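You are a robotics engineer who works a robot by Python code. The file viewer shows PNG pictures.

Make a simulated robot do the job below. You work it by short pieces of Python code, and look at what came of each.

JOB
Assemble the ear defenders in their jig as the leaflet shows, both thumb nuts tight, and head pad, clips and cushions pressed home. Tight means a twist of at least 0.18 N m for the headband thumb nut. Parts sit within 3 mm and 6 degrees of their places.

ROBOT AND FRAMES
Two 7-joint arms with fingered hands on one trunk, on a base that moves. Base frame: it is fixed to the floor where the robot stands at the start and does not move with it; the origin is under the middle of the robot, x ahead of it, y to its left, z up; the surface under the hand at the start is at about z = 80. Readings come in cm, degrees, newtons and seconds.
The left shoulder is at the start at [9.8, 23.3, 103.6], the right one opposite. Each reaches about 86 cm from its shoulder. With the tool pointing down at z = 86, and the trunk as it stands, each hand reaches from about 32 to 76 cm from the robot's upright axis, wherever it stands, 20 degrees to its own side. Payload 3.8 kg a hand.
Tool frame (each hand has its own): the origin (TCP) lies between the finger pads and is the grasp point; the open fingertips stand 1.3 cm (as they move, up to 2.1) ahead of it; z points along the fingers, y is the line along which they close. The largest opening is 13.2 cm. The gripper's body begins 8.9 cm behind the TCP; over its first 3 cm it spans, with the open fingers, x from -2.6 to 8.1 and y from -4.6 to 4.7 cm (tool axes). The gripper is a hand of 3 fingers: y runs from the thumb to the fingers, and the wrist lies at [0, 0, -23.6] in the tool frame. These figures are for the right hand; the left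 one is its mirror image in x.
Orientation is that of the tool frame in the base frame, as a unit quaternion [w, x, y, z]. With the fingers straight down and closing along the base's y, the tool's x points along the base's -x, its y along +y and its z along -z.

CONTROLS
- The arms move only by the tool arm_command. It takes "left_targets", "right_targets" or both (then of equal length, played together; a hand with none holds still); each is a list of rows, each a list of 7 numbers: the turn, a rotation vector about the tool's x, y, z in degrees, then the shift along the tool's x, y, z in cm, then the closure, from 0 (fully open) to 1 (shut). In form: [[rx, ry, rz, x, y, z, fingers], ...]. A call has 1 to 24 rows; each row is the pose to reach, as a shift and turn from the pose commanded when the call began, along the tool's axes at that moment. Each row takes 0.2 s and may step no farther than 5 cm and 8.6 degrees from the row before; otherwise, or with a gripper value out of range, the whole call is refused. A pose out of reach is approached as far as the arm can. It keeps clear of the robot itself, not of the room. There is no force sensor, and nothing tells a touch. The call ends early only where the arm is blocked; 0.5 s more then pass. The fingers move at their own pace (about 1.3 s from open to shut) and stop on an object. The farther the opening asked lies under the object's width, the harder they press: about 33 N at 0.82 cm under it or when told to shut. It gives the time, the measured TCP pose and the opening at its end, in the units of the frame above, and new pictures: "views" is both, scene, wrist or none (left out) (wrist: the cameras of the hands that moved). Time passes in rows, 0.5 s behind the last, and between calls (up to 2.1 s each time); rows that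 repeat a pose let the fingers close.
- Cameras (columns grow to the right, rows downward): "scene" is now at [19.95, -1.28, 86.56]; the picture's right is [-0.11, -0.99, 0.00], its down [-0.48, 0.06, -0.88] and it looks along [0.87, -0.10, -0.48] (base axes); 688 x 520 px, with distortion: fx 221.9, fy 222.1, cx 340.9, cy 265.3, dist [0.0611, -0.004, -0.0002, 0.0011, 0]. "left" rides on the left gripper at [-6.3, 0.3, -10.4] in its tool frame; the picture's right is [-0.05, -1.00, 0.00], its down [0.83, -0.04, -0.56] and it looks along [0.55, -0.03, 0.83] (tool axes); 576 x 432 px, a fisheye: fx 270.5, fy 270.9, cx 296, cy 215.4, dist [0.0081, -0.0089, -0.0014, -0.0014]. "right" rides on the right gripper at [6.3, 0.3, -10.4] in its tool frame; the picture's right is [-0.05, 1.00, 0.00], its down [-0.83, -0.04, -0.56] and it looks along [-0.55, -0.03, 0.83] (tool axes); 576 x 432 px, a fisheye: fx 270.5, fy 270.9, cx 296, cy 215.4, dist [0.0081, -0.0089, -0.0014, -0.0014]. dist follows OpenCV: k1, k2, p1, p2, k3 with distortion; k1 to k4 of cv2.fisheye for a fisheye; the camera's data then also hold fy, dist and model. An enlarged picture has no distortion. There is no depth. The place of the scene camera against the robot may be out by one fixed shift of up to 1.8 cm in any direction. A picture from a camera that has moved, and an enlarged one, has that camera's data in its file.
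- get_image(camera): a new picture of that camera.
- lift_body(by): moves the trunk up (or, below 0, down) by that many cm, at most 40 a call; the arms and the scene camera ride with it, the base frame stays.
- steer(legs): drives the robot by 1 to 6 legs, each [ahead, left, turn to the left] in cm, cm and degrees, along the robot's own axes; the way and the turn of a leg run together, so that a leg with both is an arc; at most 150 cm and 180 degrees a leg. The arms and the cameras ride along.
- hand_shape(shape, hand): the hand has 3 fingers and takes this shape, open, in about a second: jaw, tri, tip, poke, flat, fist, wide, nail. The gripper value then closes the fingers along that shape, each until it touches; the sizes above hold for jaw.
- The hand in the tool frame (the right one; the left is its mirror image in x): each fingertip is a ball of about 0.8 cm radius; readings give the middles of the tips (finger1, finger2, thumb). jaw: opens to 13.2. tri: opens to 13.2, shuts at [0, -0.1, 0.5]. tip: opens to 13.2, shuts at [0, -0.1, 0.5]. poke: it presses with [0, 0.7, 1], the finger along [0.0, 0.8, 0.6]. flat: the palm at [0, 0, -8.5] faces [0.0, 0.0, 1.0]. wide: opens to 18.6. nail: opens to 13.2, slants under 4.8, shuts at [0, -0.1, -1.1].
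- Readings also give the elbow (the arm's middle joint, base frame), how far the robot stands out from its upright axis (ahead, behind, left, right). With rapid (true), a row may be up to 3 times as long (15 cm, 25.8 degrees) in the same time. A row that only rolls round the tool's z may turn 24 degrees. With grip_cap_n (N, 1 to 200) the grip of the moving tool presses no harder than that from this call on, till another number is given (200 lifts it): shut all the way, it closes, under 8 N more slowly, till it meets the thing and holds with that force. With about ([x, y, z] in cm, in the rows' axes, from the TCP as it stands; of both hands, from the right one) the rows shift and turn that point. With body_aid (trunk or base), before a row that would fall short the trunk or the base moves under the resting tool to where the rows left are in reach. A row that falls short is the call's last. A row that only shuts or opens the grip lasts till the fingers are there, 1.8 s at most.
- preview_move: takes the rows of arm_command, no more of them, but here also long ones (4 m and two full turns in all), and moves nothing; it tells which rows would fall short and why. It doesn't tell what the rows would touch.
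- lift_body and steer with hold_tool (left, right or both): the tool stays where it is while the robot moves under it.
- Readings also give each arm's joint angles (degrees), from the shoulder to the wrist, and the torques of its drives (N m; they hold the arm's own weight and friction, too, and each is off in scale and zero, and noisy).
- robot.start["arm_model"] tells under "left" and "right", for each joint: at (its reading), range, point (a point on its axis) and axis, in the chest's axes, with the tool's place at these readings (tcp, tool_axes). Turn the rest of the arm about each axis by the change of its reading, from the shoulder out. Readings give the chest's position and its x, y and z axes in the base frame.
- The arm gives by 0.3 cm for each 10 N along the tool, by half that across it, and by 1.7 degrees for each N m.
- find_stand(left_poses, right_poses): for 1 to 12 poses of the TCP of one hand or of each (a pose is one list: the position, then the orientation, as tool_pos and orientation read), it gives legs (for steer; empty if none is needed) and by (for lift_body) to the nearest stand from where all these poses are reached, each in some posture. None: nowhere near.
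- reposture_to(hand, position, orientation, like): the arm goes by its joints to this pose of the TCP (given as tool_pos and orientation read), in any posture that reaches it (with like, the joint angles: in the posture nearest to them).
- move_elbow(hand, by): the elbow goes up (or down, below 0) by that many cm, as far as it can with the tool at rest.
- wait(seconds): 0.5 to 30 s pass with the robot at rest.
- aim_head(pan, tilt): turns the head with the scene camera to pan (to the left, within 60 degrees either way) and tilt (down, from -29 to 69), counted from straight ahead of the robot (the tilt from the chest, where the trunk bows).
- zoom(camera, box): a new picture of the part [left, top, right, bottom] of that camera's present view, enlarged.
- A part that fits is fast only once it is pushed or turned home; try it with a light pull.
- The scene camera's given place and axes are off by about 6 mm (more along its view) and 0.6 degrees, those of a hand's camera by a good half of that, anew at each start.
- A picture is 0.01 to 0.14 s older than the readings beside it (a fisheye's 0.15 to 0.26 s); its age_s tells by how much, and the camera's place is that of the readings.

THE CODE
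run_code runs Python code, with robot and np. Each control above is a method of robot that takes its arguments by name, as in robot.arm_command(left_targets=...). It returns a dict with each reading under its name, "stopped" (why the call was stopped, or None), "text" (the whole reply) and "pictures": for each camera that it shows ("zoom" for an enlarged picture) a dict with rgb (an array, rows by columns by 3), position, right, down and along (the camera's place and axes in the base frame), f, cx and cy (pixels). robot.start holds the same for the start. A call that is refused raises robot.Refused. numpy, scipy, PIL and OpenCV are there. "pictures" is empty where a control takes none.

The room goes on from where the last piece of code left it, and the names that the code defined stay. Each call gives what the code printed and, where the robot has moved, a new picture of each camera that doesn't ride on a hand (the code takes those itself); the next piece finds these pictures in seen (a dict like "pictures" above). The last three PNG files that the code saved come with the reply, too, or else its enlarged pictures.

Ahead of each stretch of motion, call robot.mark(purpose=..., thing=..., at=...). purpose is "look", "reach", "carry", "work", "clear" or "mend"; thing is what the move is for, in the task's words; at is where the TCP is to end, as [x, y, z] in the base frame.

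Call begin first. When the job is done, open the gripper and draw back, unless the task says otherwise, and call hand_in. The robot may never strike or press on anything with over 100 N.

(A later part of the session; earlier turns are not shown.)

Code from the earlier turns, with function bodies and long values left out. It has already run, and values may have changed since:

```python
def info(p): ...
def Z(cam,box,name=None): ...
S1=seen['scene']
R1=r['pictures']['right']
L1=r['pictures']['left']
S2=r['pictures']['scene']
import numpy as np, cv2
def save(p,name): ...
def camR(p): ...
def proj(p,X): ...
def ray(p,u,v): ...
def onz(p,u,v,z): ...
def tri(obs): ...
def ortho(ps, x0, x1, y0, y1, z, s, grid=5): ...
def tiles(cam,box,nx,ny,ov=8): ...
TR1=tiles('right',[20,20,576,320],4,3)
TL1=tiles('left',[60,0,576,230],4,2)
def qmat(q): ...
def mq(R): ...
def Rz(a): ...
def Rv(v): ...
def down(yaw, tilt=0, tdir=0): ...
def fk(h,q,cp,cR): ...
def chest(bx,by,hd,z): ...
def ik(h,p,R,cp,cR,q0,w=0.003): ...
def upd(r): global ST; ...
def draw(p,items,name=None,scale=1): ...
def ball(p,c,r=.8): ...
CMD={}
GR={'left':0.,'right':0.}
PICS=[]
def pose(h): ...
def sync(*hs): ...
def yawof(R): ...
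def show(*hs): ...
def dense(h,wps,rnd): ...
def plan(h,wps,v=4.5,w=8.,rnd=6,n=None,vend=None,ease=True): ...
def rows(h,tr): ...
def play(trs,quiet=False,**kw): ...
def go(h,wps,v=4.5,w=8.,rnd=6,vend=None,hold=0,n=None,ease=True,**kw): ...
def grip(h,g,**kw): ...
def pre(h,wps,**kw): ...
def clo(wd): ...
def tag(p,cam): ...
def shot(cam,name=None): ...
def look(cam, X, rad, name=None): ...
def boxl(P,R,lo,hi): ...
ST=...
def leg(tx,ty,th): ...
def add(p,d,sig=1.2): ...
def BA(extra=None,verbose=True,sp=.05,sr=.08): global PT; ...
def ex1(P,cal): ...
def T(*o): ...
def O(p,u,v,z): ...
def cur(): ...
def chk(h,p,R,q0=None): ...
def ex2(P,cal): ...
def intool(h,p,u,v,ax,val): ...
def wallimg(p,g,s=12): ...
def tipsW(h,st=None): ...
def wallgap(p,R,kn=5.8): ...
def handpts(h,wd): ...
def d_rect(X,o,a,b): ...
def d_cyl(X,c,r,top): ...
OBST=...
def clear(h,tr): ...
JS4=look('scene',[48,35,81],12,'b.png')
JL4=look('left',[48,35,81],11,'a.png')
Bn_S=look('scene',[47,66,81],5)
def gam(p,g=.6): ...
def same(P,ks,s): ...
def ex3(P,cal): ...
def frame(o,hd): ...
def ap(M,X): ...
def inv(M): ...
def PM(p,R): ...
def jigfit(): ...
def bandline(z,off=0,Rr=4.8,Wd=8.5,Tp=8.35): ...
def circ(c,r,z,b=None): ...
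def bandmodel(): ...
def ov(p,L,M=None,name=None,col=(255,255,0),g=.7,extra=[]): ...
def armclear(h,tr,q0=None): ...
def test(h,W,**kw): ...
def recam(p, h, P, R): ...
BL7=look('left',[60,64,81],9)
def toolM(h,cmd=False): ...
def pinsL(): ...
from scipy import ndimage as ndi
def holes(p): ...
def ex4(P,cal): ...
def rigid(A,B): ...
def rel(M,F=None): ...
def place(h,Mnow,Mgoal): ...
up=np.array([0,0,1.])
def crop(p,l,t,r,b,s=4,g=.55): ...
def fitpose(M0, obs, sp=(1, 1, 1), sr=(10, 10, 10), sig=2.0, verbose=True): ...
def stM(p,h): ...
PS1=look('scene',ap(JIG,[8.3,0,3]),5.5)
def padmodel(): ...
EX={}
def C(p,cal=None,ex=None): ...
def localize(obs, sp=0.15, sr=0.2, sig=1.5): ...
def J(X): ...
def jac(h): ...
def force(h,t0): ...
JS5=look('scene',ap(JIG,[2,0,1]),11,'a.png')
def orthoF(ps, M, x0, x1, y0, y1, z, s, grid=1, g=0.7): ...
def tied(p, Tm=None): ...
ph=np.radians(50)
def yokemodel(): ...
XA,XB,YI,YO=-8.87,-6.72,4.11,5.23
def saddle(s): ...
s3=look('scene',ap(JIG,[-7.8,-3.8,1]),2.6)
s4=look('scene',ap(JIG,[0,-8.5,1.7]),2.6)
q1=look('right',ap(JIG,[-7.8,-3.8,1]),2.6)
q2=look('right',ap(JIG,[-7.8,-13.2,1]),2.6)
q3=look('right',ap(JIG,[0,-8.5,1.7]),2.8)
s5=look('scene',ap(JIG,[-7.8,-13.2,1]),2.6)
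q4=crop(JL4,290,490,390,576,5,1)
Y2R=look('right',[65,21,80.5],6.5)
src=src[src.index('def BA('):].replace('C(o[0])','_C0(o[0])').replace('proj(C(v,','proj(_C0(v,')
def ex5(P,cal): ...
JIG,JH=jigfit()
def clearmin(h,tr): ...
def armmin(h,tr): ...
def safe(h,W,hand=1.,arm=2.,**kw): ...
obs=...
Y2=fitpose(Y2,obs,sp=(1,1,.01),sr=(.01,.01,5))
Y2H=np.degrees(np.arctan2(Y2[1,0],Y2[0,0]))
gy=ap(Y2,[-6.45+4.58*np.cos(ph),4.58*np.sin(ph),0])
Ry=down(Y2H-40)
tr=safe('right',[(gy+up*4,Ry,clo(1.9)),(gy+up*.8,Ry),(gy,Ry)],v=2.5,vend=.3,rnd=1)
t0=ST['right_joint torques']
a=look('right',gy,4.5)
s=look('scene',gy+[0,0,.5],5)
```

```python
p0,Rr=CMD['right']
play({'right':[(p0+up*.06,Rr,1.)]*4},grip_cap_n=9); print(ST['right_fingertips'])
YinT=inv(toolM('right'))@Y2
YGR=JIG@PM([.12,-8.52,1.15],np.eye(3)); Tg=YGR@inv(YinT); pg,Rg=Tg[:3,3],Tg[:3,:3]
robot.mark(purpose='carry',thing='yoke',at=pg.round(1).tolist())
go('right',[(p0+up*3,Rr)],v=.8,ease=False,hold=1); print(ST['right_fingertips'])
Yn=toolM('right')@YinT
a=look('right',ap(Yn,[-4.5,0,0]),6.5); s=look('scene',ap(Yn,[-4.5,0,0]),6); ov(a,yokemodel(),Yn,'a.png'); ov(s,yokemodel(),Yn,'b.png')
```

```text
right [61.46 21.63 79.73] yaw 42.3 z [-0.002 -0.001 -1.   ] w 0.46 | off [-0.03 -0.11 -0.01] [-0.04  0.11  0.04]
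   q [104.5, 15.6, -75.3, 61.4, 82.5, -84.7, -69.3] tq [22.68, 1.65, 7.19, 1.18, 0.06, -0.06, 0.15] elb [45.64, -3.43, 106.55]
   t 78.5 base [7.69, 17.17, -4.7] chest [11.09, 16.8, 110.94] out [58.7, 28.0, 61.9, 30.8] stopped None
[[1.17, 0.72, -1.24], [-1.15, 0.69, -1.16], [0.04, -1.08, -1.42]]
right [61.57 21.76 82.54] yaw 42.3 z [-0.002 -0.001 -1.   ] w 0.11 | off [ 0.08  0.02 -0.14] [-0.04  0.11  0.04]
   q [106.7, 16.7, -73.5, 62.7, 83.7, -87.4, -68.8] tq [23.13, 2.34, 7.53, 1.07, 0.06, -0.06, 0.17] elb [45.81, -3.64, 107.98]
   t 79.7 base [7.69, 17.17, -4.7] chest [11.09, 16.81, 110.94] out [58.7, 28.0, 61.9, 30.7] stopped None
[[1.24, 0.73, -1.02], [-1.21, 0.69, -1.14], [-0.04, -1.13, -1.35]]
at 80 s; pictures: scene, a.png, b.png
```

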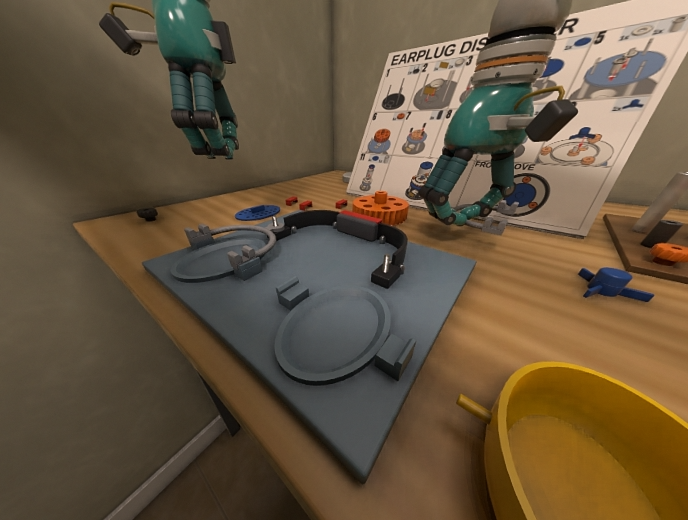

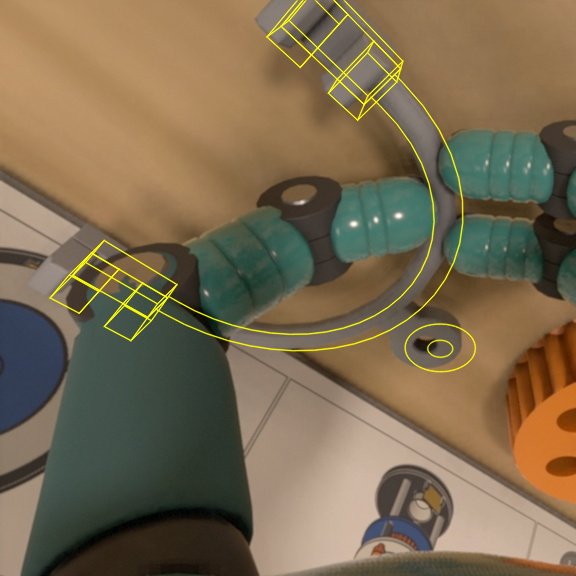

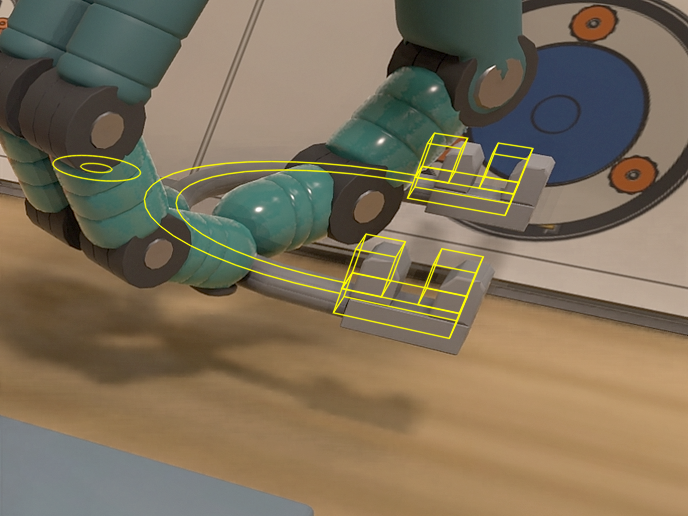

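```python
Yn=fitpose(Yn,[(a,[0,0,.52],(427,346)),(s,[XA,YO,0],(457,355)),(s,[XB,YO,0],(341,327)),(s,[XA,-YI,0],(526,231)),(s,[XB,-YI,0],(425,211))],sp=(.4,.4,.4),sr=(5,5,5),sig=2)
pg,Rg=place('right',Yn,YGR); YinT=inv(toolM('right',True))@Yn; print(pg,Rg[:,2])
p0,Rr=CMD['right']
tr=safe('right',[(p0+[-2,0,4.5],Rr),(pg+[1.5,-.5,5.5],Rg),(pg+up*2.6,Rg)],v=4,w=8,rnd=3)
play({'right':tr+tr[-1:]*2})
Yn=toolM('right',True)@YinT
stud=[(ap(JIG,l),(0,255,255)) for l in bandmodel()[3:]]
a=look('right',ap(JIG,[0,-8.5,3.3]),2.6); b=look('right',ap(JIG,[-4,-8.5,3]),7); s=look('scene',ap(JIG,[-3.5,-8.5,3]),7)
save(np.hstack([ov(a,yokemodel(),Yn,extra=stud),ov(b,yokemodel(),Yn,extra=stud)]),'a.png'); ov(s,yokemodel(),Yn,'b.png',extra=stud)
```

```text
fit [-0.4  -0.14  0.03 -0.15 -2.02 -1.7 ] +- [0.02 0.09 0.1  0.29 0.6  0.24] res [1.7 1.3 1.7 2.1 2.2]
[42.00864645 30.31037786 82.11024805] [-0.03463673  0.00691873 -0.99937602]
15 rows; clear {}
arm {} ikerr 0.00 q end [107.   9. -72.  92.  83. -93.  56.] q6/7 range [-94. -66.] [-89.  56.] elb [ 45.   0. 107.]
right [42.04 30.22 84.61] yaw -46.5 z [-0.032  0.007 -0.999] w 0.11 | off [ 0.03 -0.09 -0.1 ] [ 0.   -0.16 -0.21]
   q [106.5, 9.2, -71.9, 92.1, 82.9, -92.8, 56.1] tq [17.96, 1.08, 8.51, 1.88, 0.03, 0.11, 0.09] elb [44.55, 0.33, 106.85]
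   t 83.2 base [7.69, 17.17, -4.7] chest [11.08, 16.8, 110.98] out [45.2, 28.0, 61.9, 31.3] stopped None
at 83 s; pictures: scene, a.png, b.png
```

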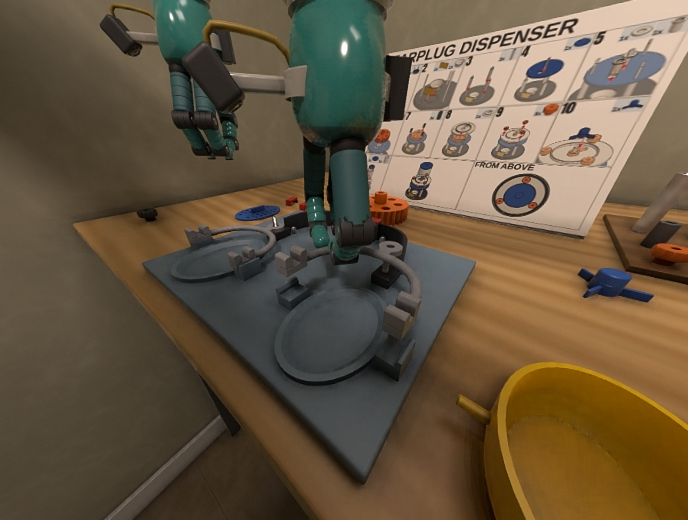

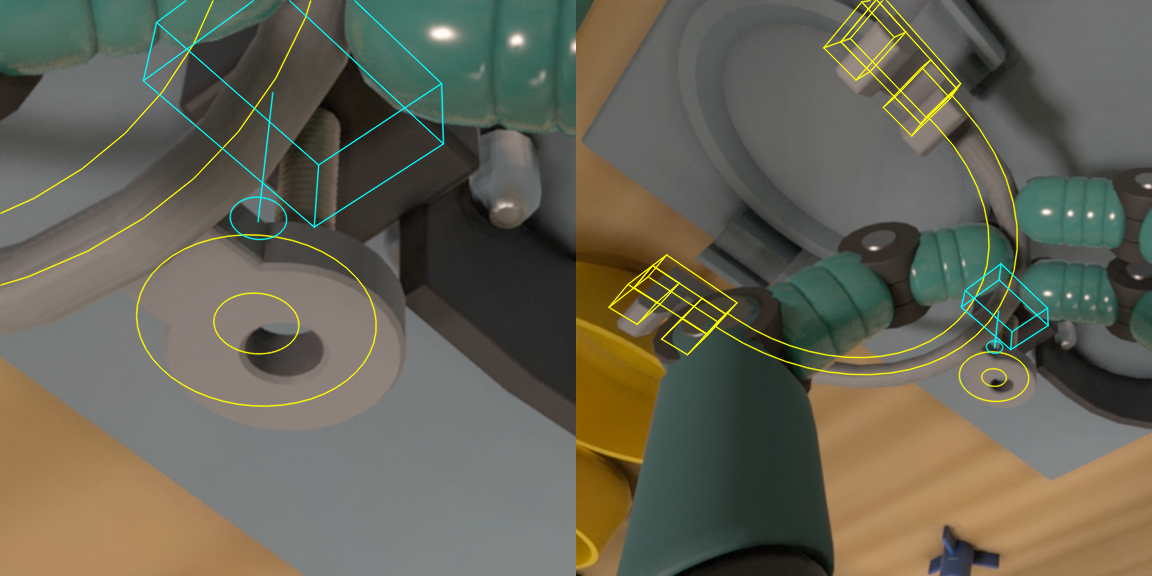

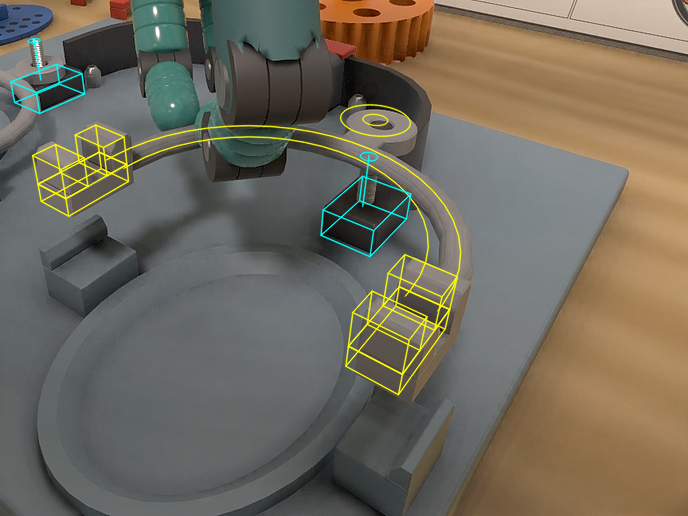

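```python
Ya=a; Yb=b; Ys=s
s1=look('scene',ap(JIG,[0,-8.5,3]),2.8); s2=look('scene',ap(Yn,[-7.8,-4.67,0]),2.6); s3=look('scene',ap(Yn,[-7.8,4.67,-1]),3.2); p2=look('right',ap(Yn,[-7.6,4.67,0]),2.6)
save(np.hstack([gam(s1),gam(s2)]),'a.png'); save(np.hstack([gam(s3),gam(p2)[:516]]),'b.png')
```

```text
at 83 s; pictures: a.png, b.png
```

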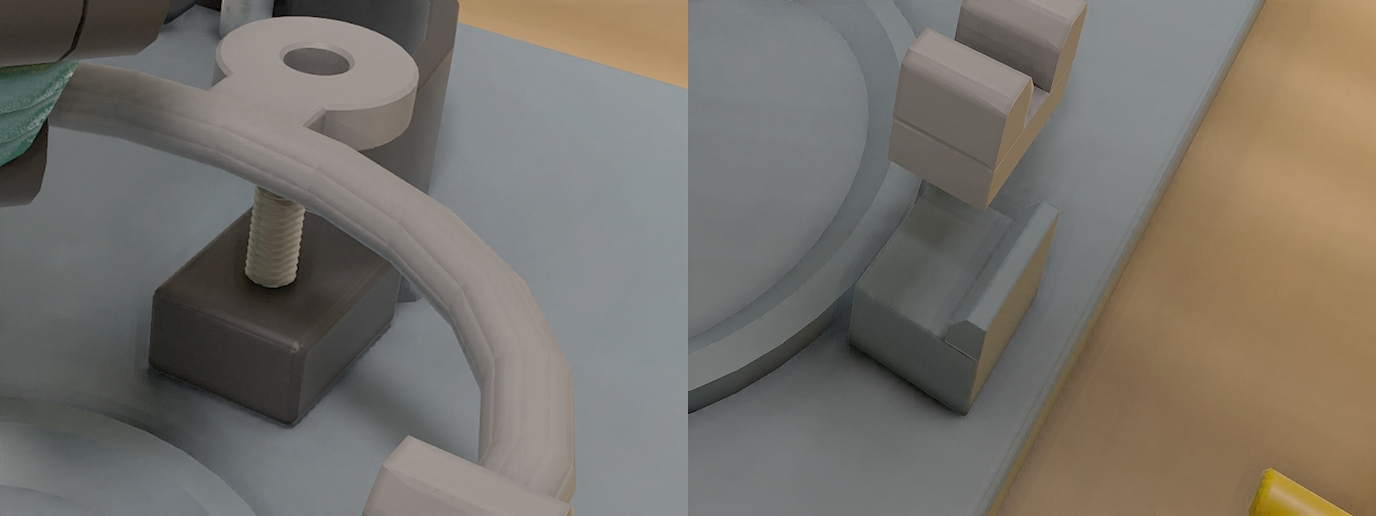

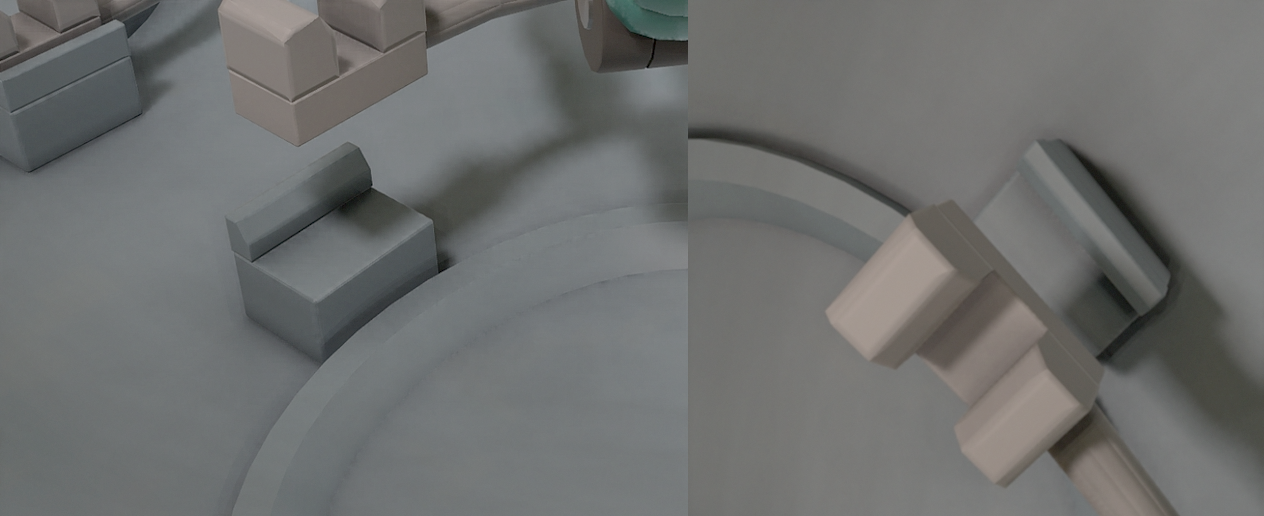

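```python
localize([(Ya,'pRi',(506,211)),(Yb,'cFR',(475,479)),(Yb,'cNR',(7,140)),(p2,'sLe',(351,141))],sig=2)
localize([(s3,'sA',(316,303)),(s3,'sB',(434,221)),(s3,'sLe',(226,218)),(Ys,'cFR',(627,169)),(Ys,'pLi',(94,68))],sig=2,sp=.1,sr=.1)
obs=[(Ya,[0,0,.52],(283,352)),(s1,[0,0,.52],(317,60)),(s2,[XA,-YI,0],(201,160)),(s2,[XA,-YO,0],(299,210)),(s3,[XA,YO,0],(237,112)),(s3,[XA,YI,0],(299,146)),(s3,[XB,YI,0],(426,72)),(p2,[XA,YO,0],(261,200)),(p2,[XB,YO,0],(414,367))]
Yf=fitpose(Yn,obs,sr=(8,8,8),sig=3); print(rel(Yf))
sb=T((s1,272,277),(Ya,314,128)); print('stud base',J(sb[0]),sb[1],J(O(s1,272,277,JIG[2,3]+1.1)),'eye',J(T((Ya,283,352),(s1,317,60))[0]))
```

```text
loc ('right', 83.2) [-0.37 -0.11  0.   -0.02  0.03  0.06] res [0.  1.1 1.5 1.3]
loc ('scene', 83.2) [ 0.04  0.01  0.01  0.01 -0.    0.01] res [1.9 0.7 1.  0.8 1.7]
fit [ 0.04 -0.19 -0.03  0.97  0.32  0.11] +- [0.02 0.02 0.03 0.3  0.24 0.15] res [5.9 5.8 1.3 6.6 2.6 0.9 1.5 3.7 5.6]
(array([ 0.16, -8.71,  3.72]), array([0.97, 0.32, 0.11]))
stud base [ 0.18 -8.55  1.23] [0.02, 0.02] [ 0.34 -8.46  1.1 ] eye [ 0.21 -8.76  4.2 ]
at 83 s; pictures: none, as the robot has not moved
```

```python
YGR=JIG@PM([.17,-8.54,1.2],np.eye(3))
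pg,Rg=place('right',Yf,YGR); YinT=inv(toolM('right',True))@Yf
t0=ST['right_joint torques']
go('right',[(pg+up*2.3,Rg),(pg+up*1.4,Rg)],v=.25,w=2.5,ease=False,hold=1,rnd=0); force('right',t0)
Yn=toolM('right',True)@YinT
s1=look('scene',ap(JIG,[0,-8.5,2.6]),2.6); a=look('right',ap(JIG,[0,-8.5,2.8]),2.6)
save(np.hstack([ov(s1,yokemodel(),Yn),gam(a)[:516]]),'a.png')
```

```text
right [42.16 30.38 83.45] yaw -46.5 z [-0.031 -0.006 -1.   ] w 0.09 | off [ 0.11 -0.1  -0.06] [ 0.25 -0.03 -0.08]
   q [106.7, 8.4, -73.9, 90.7, 82.9, -91.6, 55.8] tq [17.83, -0.06, 8.5, 1.19, 0.07, 0.03, 0.08] elb [44.9, 0.87, 106.79]
   t 84.5 base [7.69, 17.17, -4.7] chest [11.09, 16.8, 110.96] out [45.2, 28.0, 61.9, 31.3] stopped None
   push on the world ~ [-0. -0. -0.] N; dtq [-0.13 -1.14 -0.01 -0.69  0.04 -0.08 -0.01]
at 85 s; pictures: scene, a.png
```

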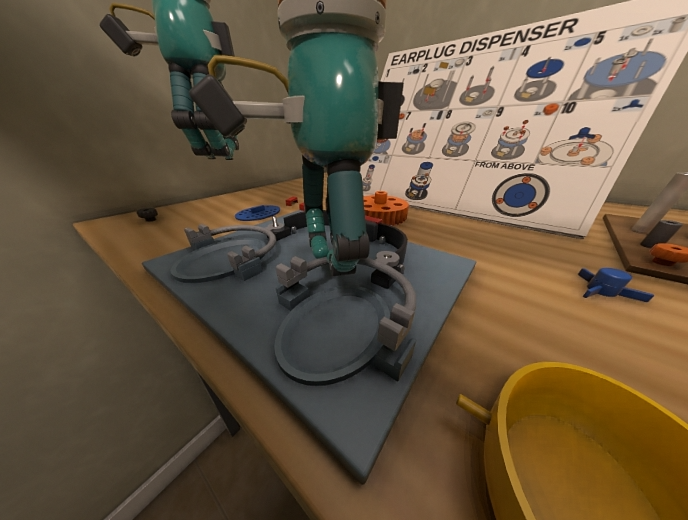

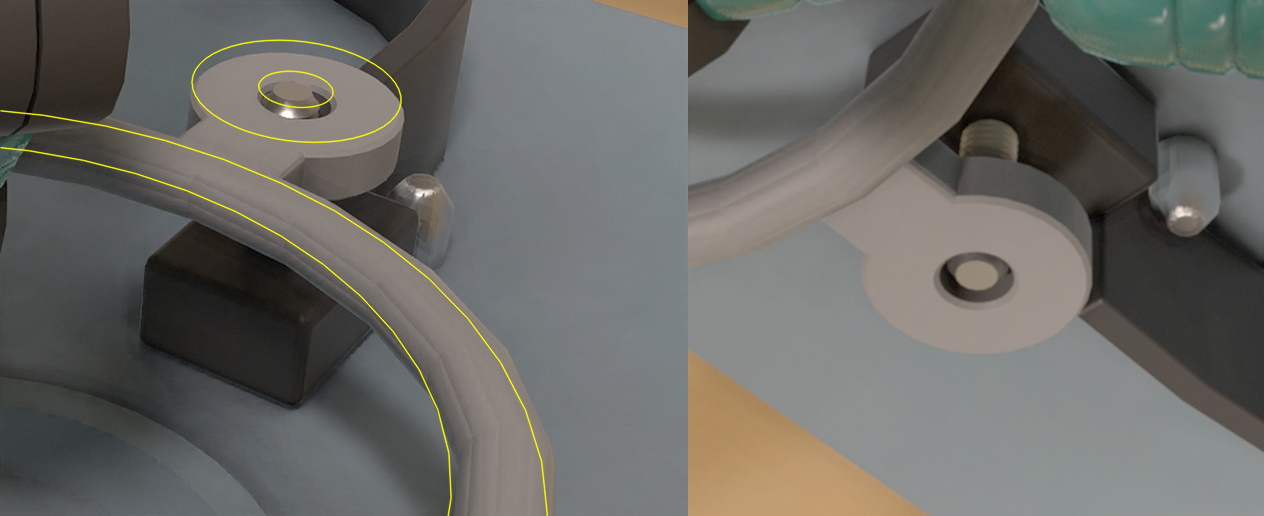

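```python
go('right',[(pg+up*.1,Rg)],v=.35,ease=False); force('right',t0)
s=look('scene',ap(JIG,[-4,-8.5,1.5]),7); ov(s,yokemodel(),YGR,'b.png')
```

```text
right [42.1  30.4  82.06] yaw -46.4 z [-0.029 -0.007 -1.   ] w 0.09 | off [ 0.05 -0.08 -0.15] [ 0.2  -0.13  0.03]
   q [105.5, 8.2, -75.0, 90.5, 81.7, -90.7, 55.6] tq [16.98, 0.45, 7.23, 1.45, 0.0, 0.06, 0.1] elb [44.37, 0.52, 105.9]
   t 85.6 base [7.69, 17.17, -4.7] chest [11.08, 16.81, 110.96] out [45.2, 28.0, 61.9, 31.3] stopped None
   push on the world ~ [ 0. -0. -4.] N; dtq [-0.98 -0.63 -1.28 -0.43 -0.03 -0.05  0.01]
at 86 s; pictures: scene, b.png
```

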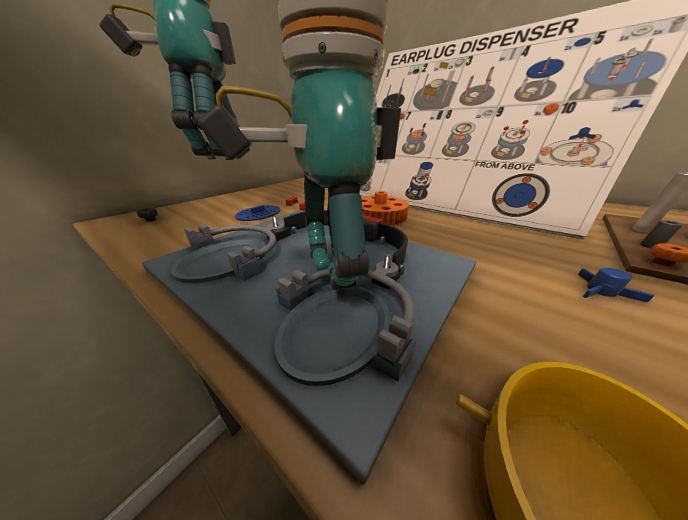

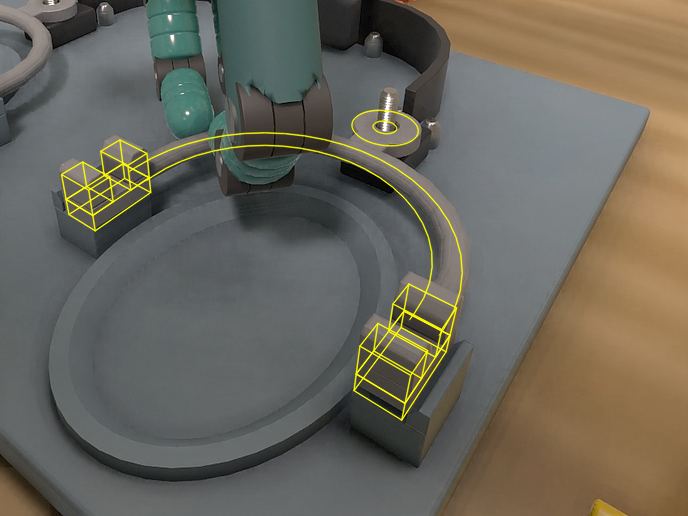

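```python
robot.mark(purpose='look',thing='fourth clip',at=[42,30.4,82.1])
upd(robot.aim_head(pan=-40,tilt=22)); S6=shot('scene'); print(S6['position'])
a=look('scene',[80,-42,81],12,'a.png'); CS6=a
NS6=look('scene',[46,-6,81],9,'b.png')
```

```text
[26.14  8.16 97.13]
at 87 s; pictures: scene, a.png, b.png
```

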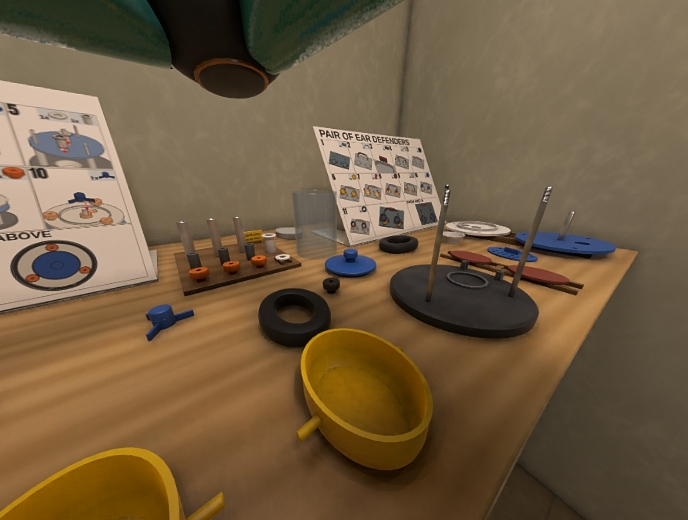

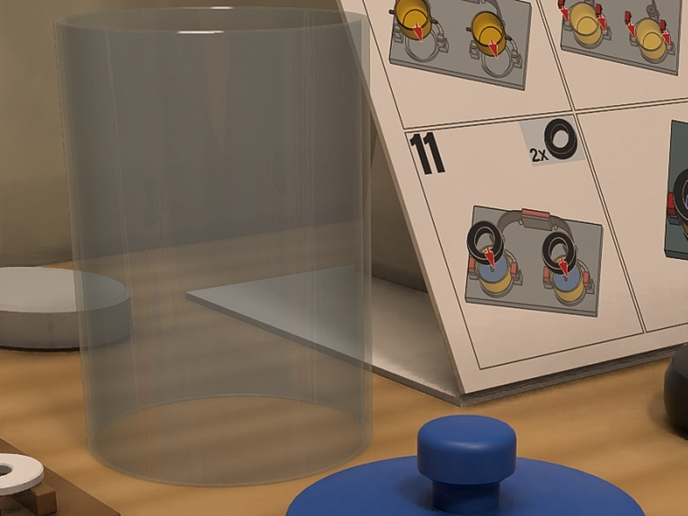

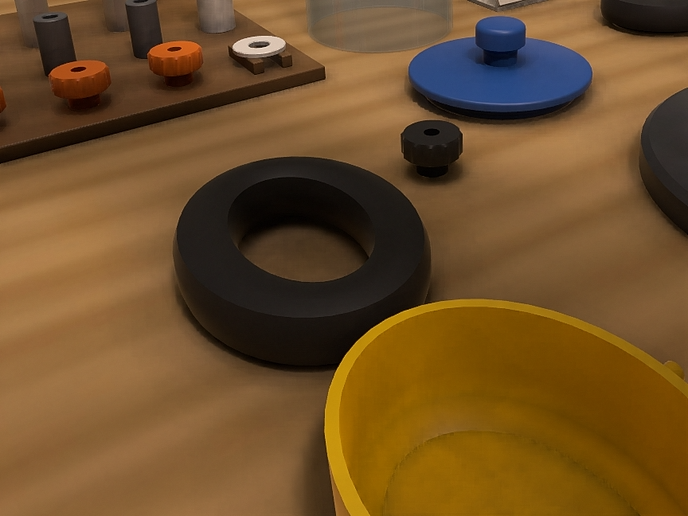

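```python
print([O(CS6,*uv,80.3) for uv in[(186,293),(352,266),(360,222),(461,400)]])
DS6=look('scene',[33,-42,81],12,'a.png'); WS6=look('scene',[46,-55,81],16,'b.png'); CUS6=look('scene',[33,-1,82],6.5,'c.png'); FS6=look('scene',[79,-24,81],7); CuS6=look('scene',[52,-37,81],7)
```

```text
[array([ 79.05, -33.25,  80.3 ]), array([ 77.72, -41.94,  80.3 ]), array([ 84.94, -49.34,  80.3 ]), array([ 60.11, -30.46,  80.3 ])]
at 87 s; pictures: a.png, b.png, c.png
```

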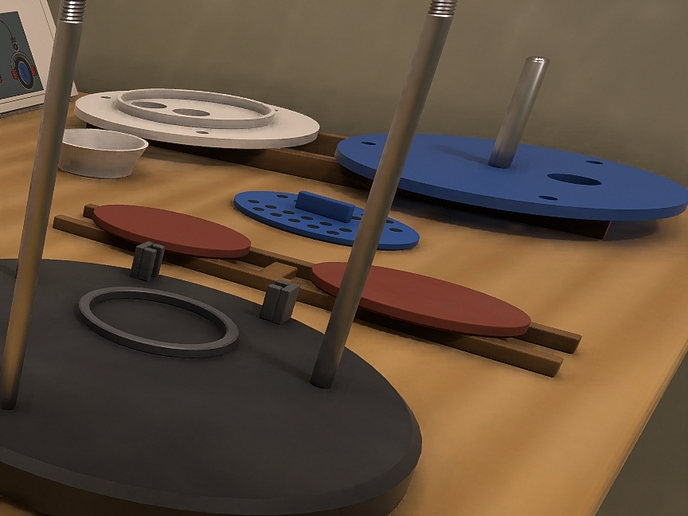

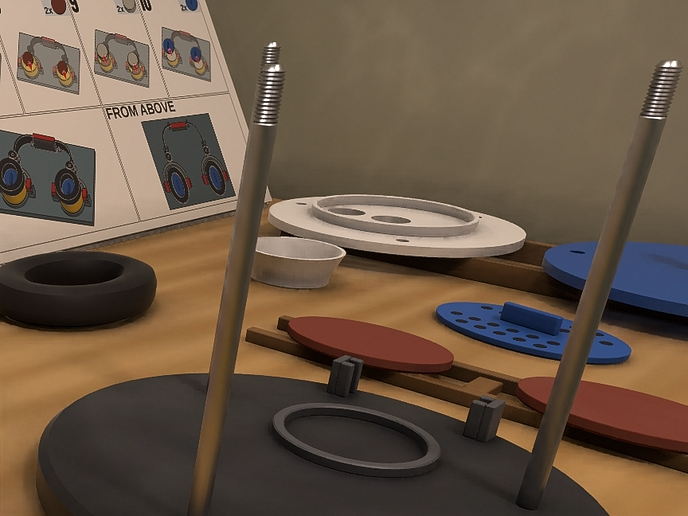

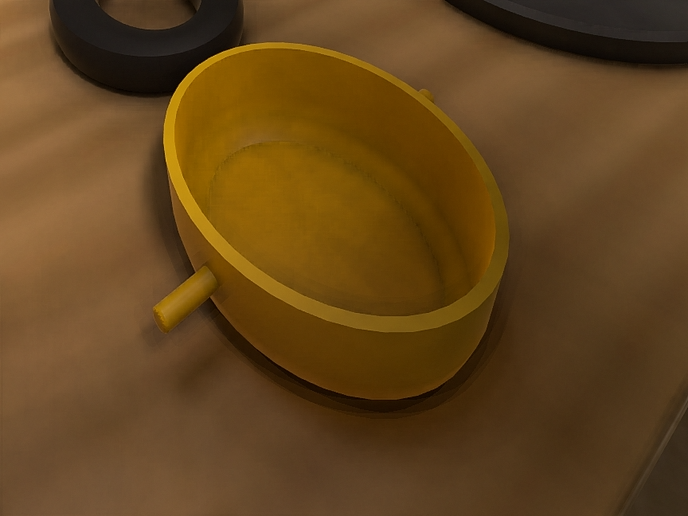

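```python
S0=dict(robot.start['pictures']['scene']); S0['cam']='scene'; S0['st']={'t':0}
allp=[S0,S1,S2,R1,L1]+TR1+TL1+PICS
found=[]
for i,p in enumerate(allp):
    im=np.asarray(p['rgb']).astype(float); R_,G_,B_=im[...,0],im[...,1],im[...,2]
    m=(R_>55)&(G_<R_*.3)&(B_<R_*.3)&(np.abs(G_-B_)<R_*.09)
    lab,n_=ndi.label(m)
    for k,sl in enumerate(ndi.find_objects(lab)):
        a=(lab[sl]==k+1).sum()
        if a>=6:
            v=(sl[0].start+sl[0].stop)/2; u=(sl[1].start+sl[1].stop)/2; d=ray(C(p),u,v)
            if d[2]<-.12: found.append((i,onz(C(p),u,v,81)[:2],a))
known=[(62.8,53.8),(62.3,49.8),(66.8,44),(88,-10),(86,-1),(54,33.5),(38,-39),(28,-38)]
import collections
cl=collections.defaultdict(list)
for i,X,a in found:
    if min(np.hypot(*(X-k)) for k in known)>5.5: cl[tuple((X/6).round()*6)].append((i,int(a)))
for k in sorted(cl): print(k,cl[k][:4])
```

```text
(np.float64(42.0), np.float64(-24.0)) [(68, 127)]
(np.float64(48.0), np.float64(-12.0)) [(104, 21), (104, 29), (107, 303), (107, 16)]
(np.float64(48.0), np.float64(-6.0)) [(104, 792), (104, 6), (104, 31), (104, 16)]
(np.float64(48.0), np.float64(0.0)) [(107, 6677), (107, 6), (107, 40), (107, 40)]
(np.float64(48.0), np.float64(18.0)) [(63, 117)]
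(np.float64(54.0), np.float64(-12.0)) [(107, 10), (107, 6), (107, 16)]
(np.float64(54.0), np.float64(-6.0)) [(107, 12)]
(np.float64(54.0), np.float64(6.0)) [(61, 1815)]
(np.float64(54.0), np.float64(12.0)) [(62, 18198), (62, 10), (63, 10)]
(np.float64(54.0), np.float64(18.0)) [(63, 17), (63, 13)]
(np.float64(54.0), np.float64(30.0)) [(111, 8), (111, 34), (114, 1509), (114, 7)]
(np.float64(60.0), np.float64(-72.0)) [(232, 28), (232, 17), (232, 31)]
(np.float64(60.0), np.float64(30.0)) [(123, 77), (123, 8), (125, 84), (125, 7)]
(np.float64(60.0), np.float64(36.0)) [(116, 224), (119, 11), (120, 26), (120, 10)]
(np.float64(60.0), np.float64(42.0)) [(128, 12), (143, 3199), (159, 1364)]
(np.float64(66.0), np.float64(-60.0)) [(232, 34), (232, 54)]
(np.float64(66.0), np.float64(-48.0)) [(226, 35), (232, 56)]
(np.float64(66.0), np.float64(-6.0)) [(20, 8)]
(np.float64(66.0), np.float64(30.0)) [(49, 6)]
(np.float64(66.0), np.float64(36.0)) [(109, 900), (112, 3165), (115, 17), (116, 10)]
(np.float64(72.0), np.float64(-60.0)) [(226, 20), (232, 29), (232, 68)]
(np.float64(72.0), np.float64(-48.0)) [(226, 41)]
(np.float64(72.0), np.float64(36.0)) [(36, 6), (108, 17), (109, 1166), (109, 24)]
(np.float64(72.0), np.float64(42.0)) [(109, 27)]
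(np.float64(78.0), np.float64(-108.0)) [(229, 6)]
(np.float64(78.0), np.float64(36.0)) [(138, 50), (138, 55)]
(np.float64(96.0), np.float64(-84.0)) [(13, 7), (13, 15)]
(np.float64(96.0), np.float64(12.0)) [(132, 23), (135, 49)]
(np.float64(96.0), np.float64(48.0)) [(72, 57), (103, 6), (129, 6), (134, 54)]
(np.float64(108.0), np.float64(54.0)) [(72, 65), (134, 52)]
at 87 s; pictures: none, as the robot has not moved
```

```python
def sheet(ps,h=300):
    ims=[cv2.resize(gam(p,.8),(int(p['rgb'].shape[1]*h/p['rgb'].shape[0]),h),interpolation=cv2.INTER_AREA) for p in ps]; return np.hstack(ims)
A=sheet([allp[i] for i in(68,20,72,49)]); B=sheet([allp[i] for i in(36,138,132,103)]); w=max(A.shape[1],B.shape[1])
save(np.vstack([np.pad(A,((0,0),(0,w-A.shape[1]),(0,0))),np.pad(B,((0,0),(0,w-B.shape[1]),(0,0)))]),'a.png')
save(gam(crop(S0,0,140,344,230,4,1),.8),'b.png'); save(gam(crop(S0,344,140,688,230,4,1),.8),'c.png')
```

```text
at 87 s; pictures: a.png, b.png, c.png
```

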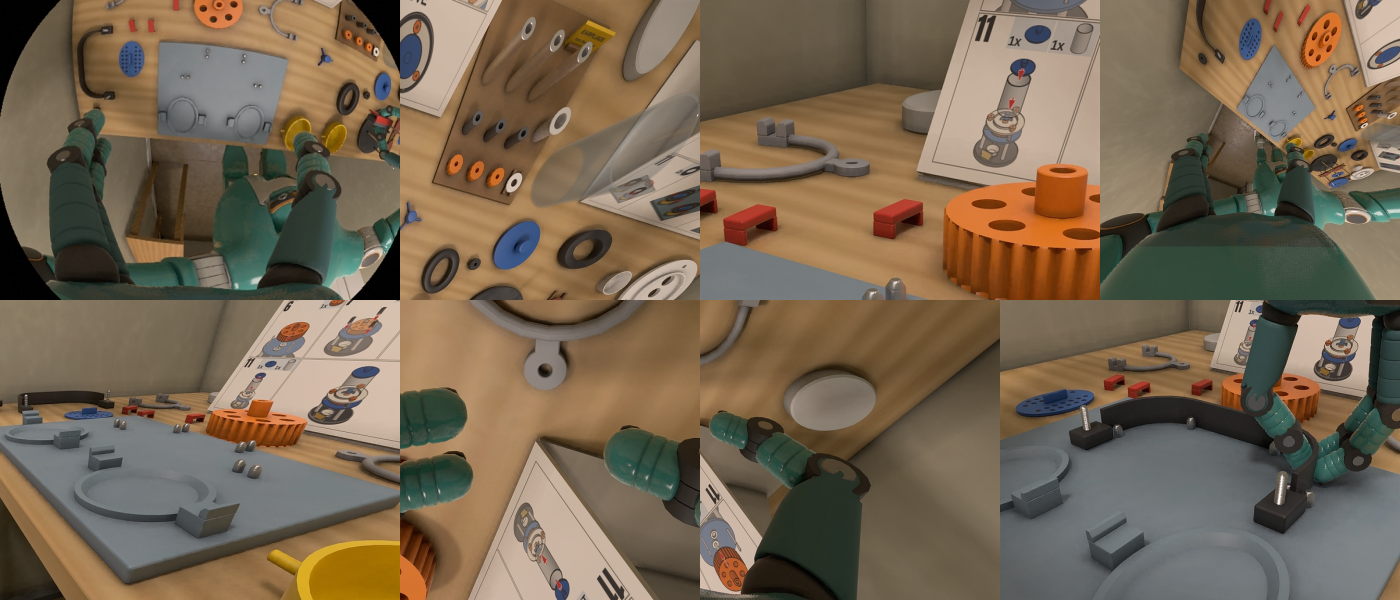

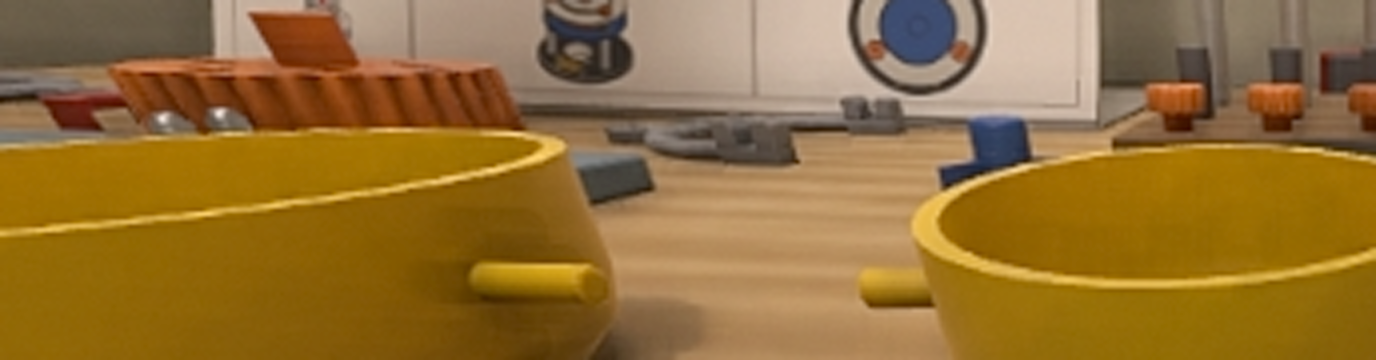

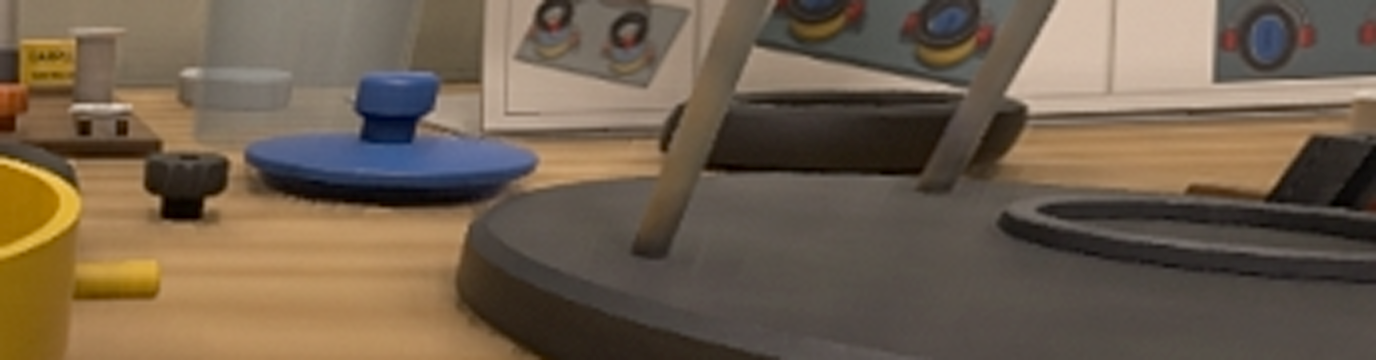

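```python
robot.mark(purpose='clear',thing='yoke',at=[48,-5,91])
grip('right',clo(1.9),quiet=True)
p0,Rr=CMD['right']
tr=safe('right',[(p0+up*3.2,Rr),([45,22,90],down(-10)),([48,-9,90],down(100))],w=8.4,rnd=2,v=4)
play({'right':tr})
upd(robot.aim_head(pan=25,tilt=32))
s=look('scene',ap(JIG,[-3,0,1.5]),12,'a.png'); N2R=look('right',[48,-11.2,81],3.5,'b.png')
print(T((N2R,288,288),(NS6,431,131)))
```

```text
20 rows; clear {}
arm {} ikerr 0.00 q end [  89.   78.  -58.  124.   94.  -91. -127.] q6/7 range [ -96. -127.] [-91.  56.] elb [ 32. -34. 113.]
right [48.06 -9.07 89.98] yaw 100.0 z [ 0.001  0.004 -1.   ] w 1.74 | off [ 0.06 -0.07 -0.02] [ 0.25 -0.06 -0.02]
   q [88.7, 78.1, -57.4, 123.7, 93.8, -91.3, -127.8] tq [14.27, 2.89, 7.5, -0.82, -0.09, -0.08, 0.11] elb [31.45, -34.14, 112.66]
   t 93.3 base [7.69, 17.17, -4.7] chest [11.1, 16.8, 110.91] out [49.2, 28.0, 61.9, 55.4] stopped None
(array([ 47.36, -11.93,  82.12]), [0.52, 0.52])
at 95 s; pictures: scene, a.png, b.png
```

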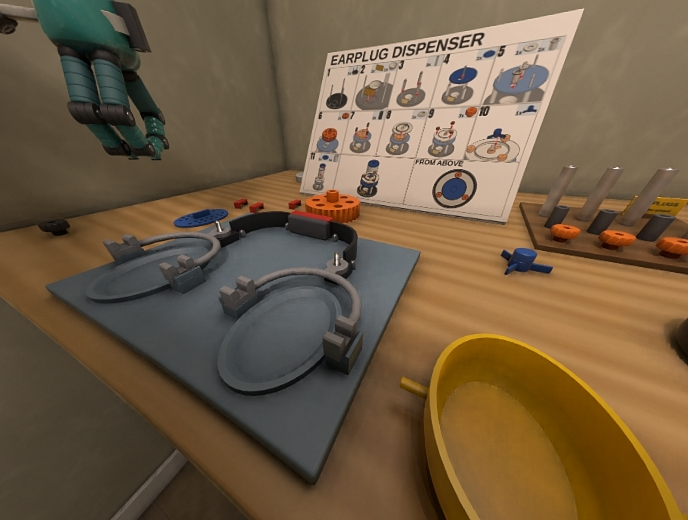

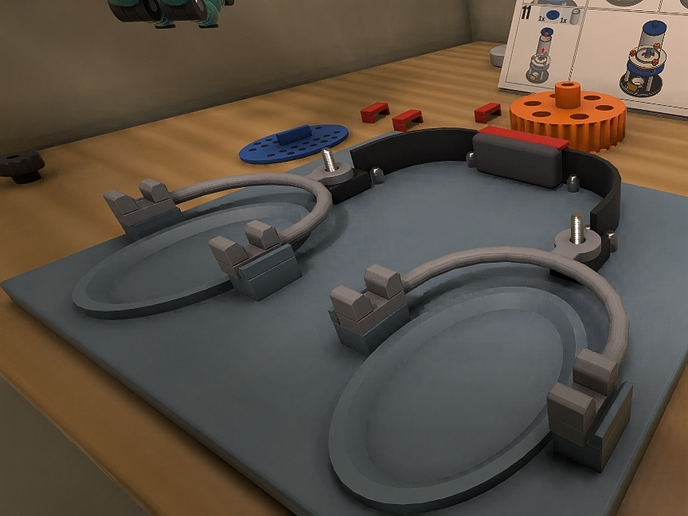

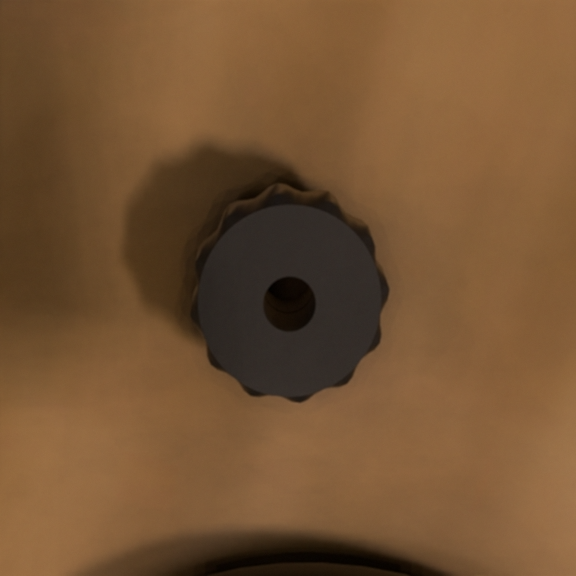

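```python
n2=onz(C(N2R),289.5,303.5,81.6); print(n2,PT['nut'],T((N2R,289.5,303.5),(NS6,431,131)))
print('top r',np.linalg.norm(onz(C(N2R),198,303,81.6)-onz(C(N2R),381,303,81.6))/2,'lobe r',np.linalg.norm(onz(C(N2R),389,291,81.5)-n2),'hole r',np.linalg.norm(onz(C(N2R),263,303,81.6)-onz(C(N2R),316,303,81.6))/2)
def nutmodel(): return [circ([0,0],1.11,1.6),circ([0,0],.31,1.6),circ([0,0],1.2,.75),circ([0,0],.65,0)]
n1=T((Bn_S,75,217),(BL7,353,491)); print('nut1',n1)
N1=PM([n1[0][0],n1[0][1],n1[0][2]-1.6],np.eye(3))
save(np.hstack([ov(crop(Bn_S,0,170,200,340,3,1),nutmodel(),N1),ov(crop(NS6,380,100,480,185,6,1),nutmodel(),PM(T((N2R,289.5,303.5),(NS6,431,131))[0]-[0,0,1.6],np.eye(3)))]),'a.png')
```

```text
[ 47.66017873 -11.26047697  81.6       ] [ 47.74316294 -11.06209655  81.61620467] (array([ 47.29, -11.8 ,  82.2 ]), [0.57, 0.57])
top r 1.189550078163649 lobe r 1.3047566824892827 hole r 0.3445144926441828
nut1 (array([43.02, 68.27, 81.61]), [0.09, 0.09])
at 95 s; pictures: a.png
```

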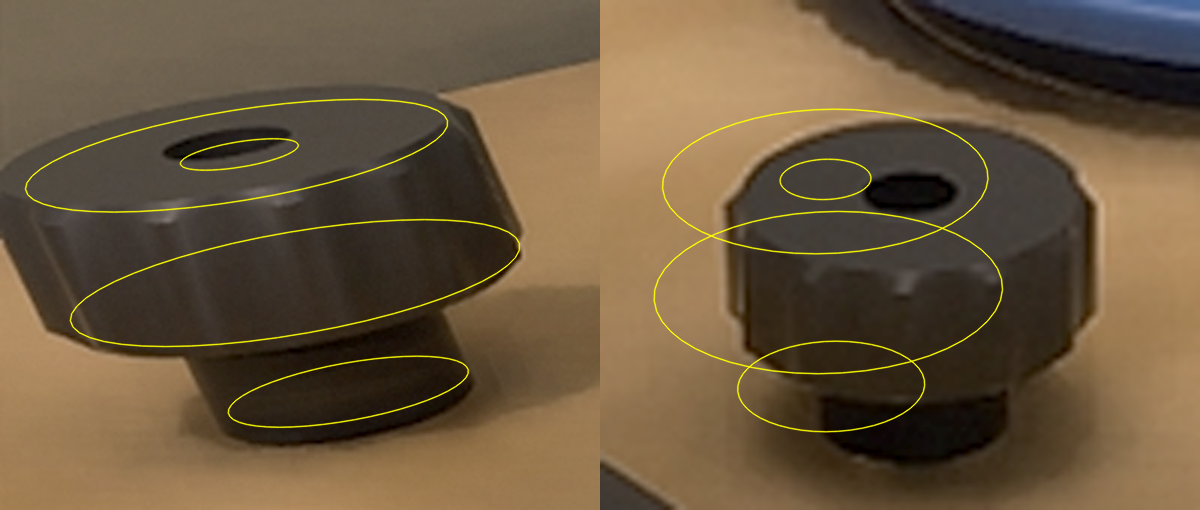

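```python
add(NS6,dict(o2=(77,66),o3=(171,48),wash=(259,44),nut=(431,131)),1.5); add(N2R,dict(nut=(289.5,303.5)),2)
sa=look('scene',ap(JIG,[4,-6,1.5]),5); sb_=look('scene',ap(JIG,[3,7,1.5]),5); sc=look('scene',ap(JIG,[-7.6,-3.6,1.2]),2.6)
save(np.hstack([gam(sa),gam(sb_)]),'a.png'); save(gam(sc),'b.png')
```

```text
at 95 s; pictures: a.png, b.png
```

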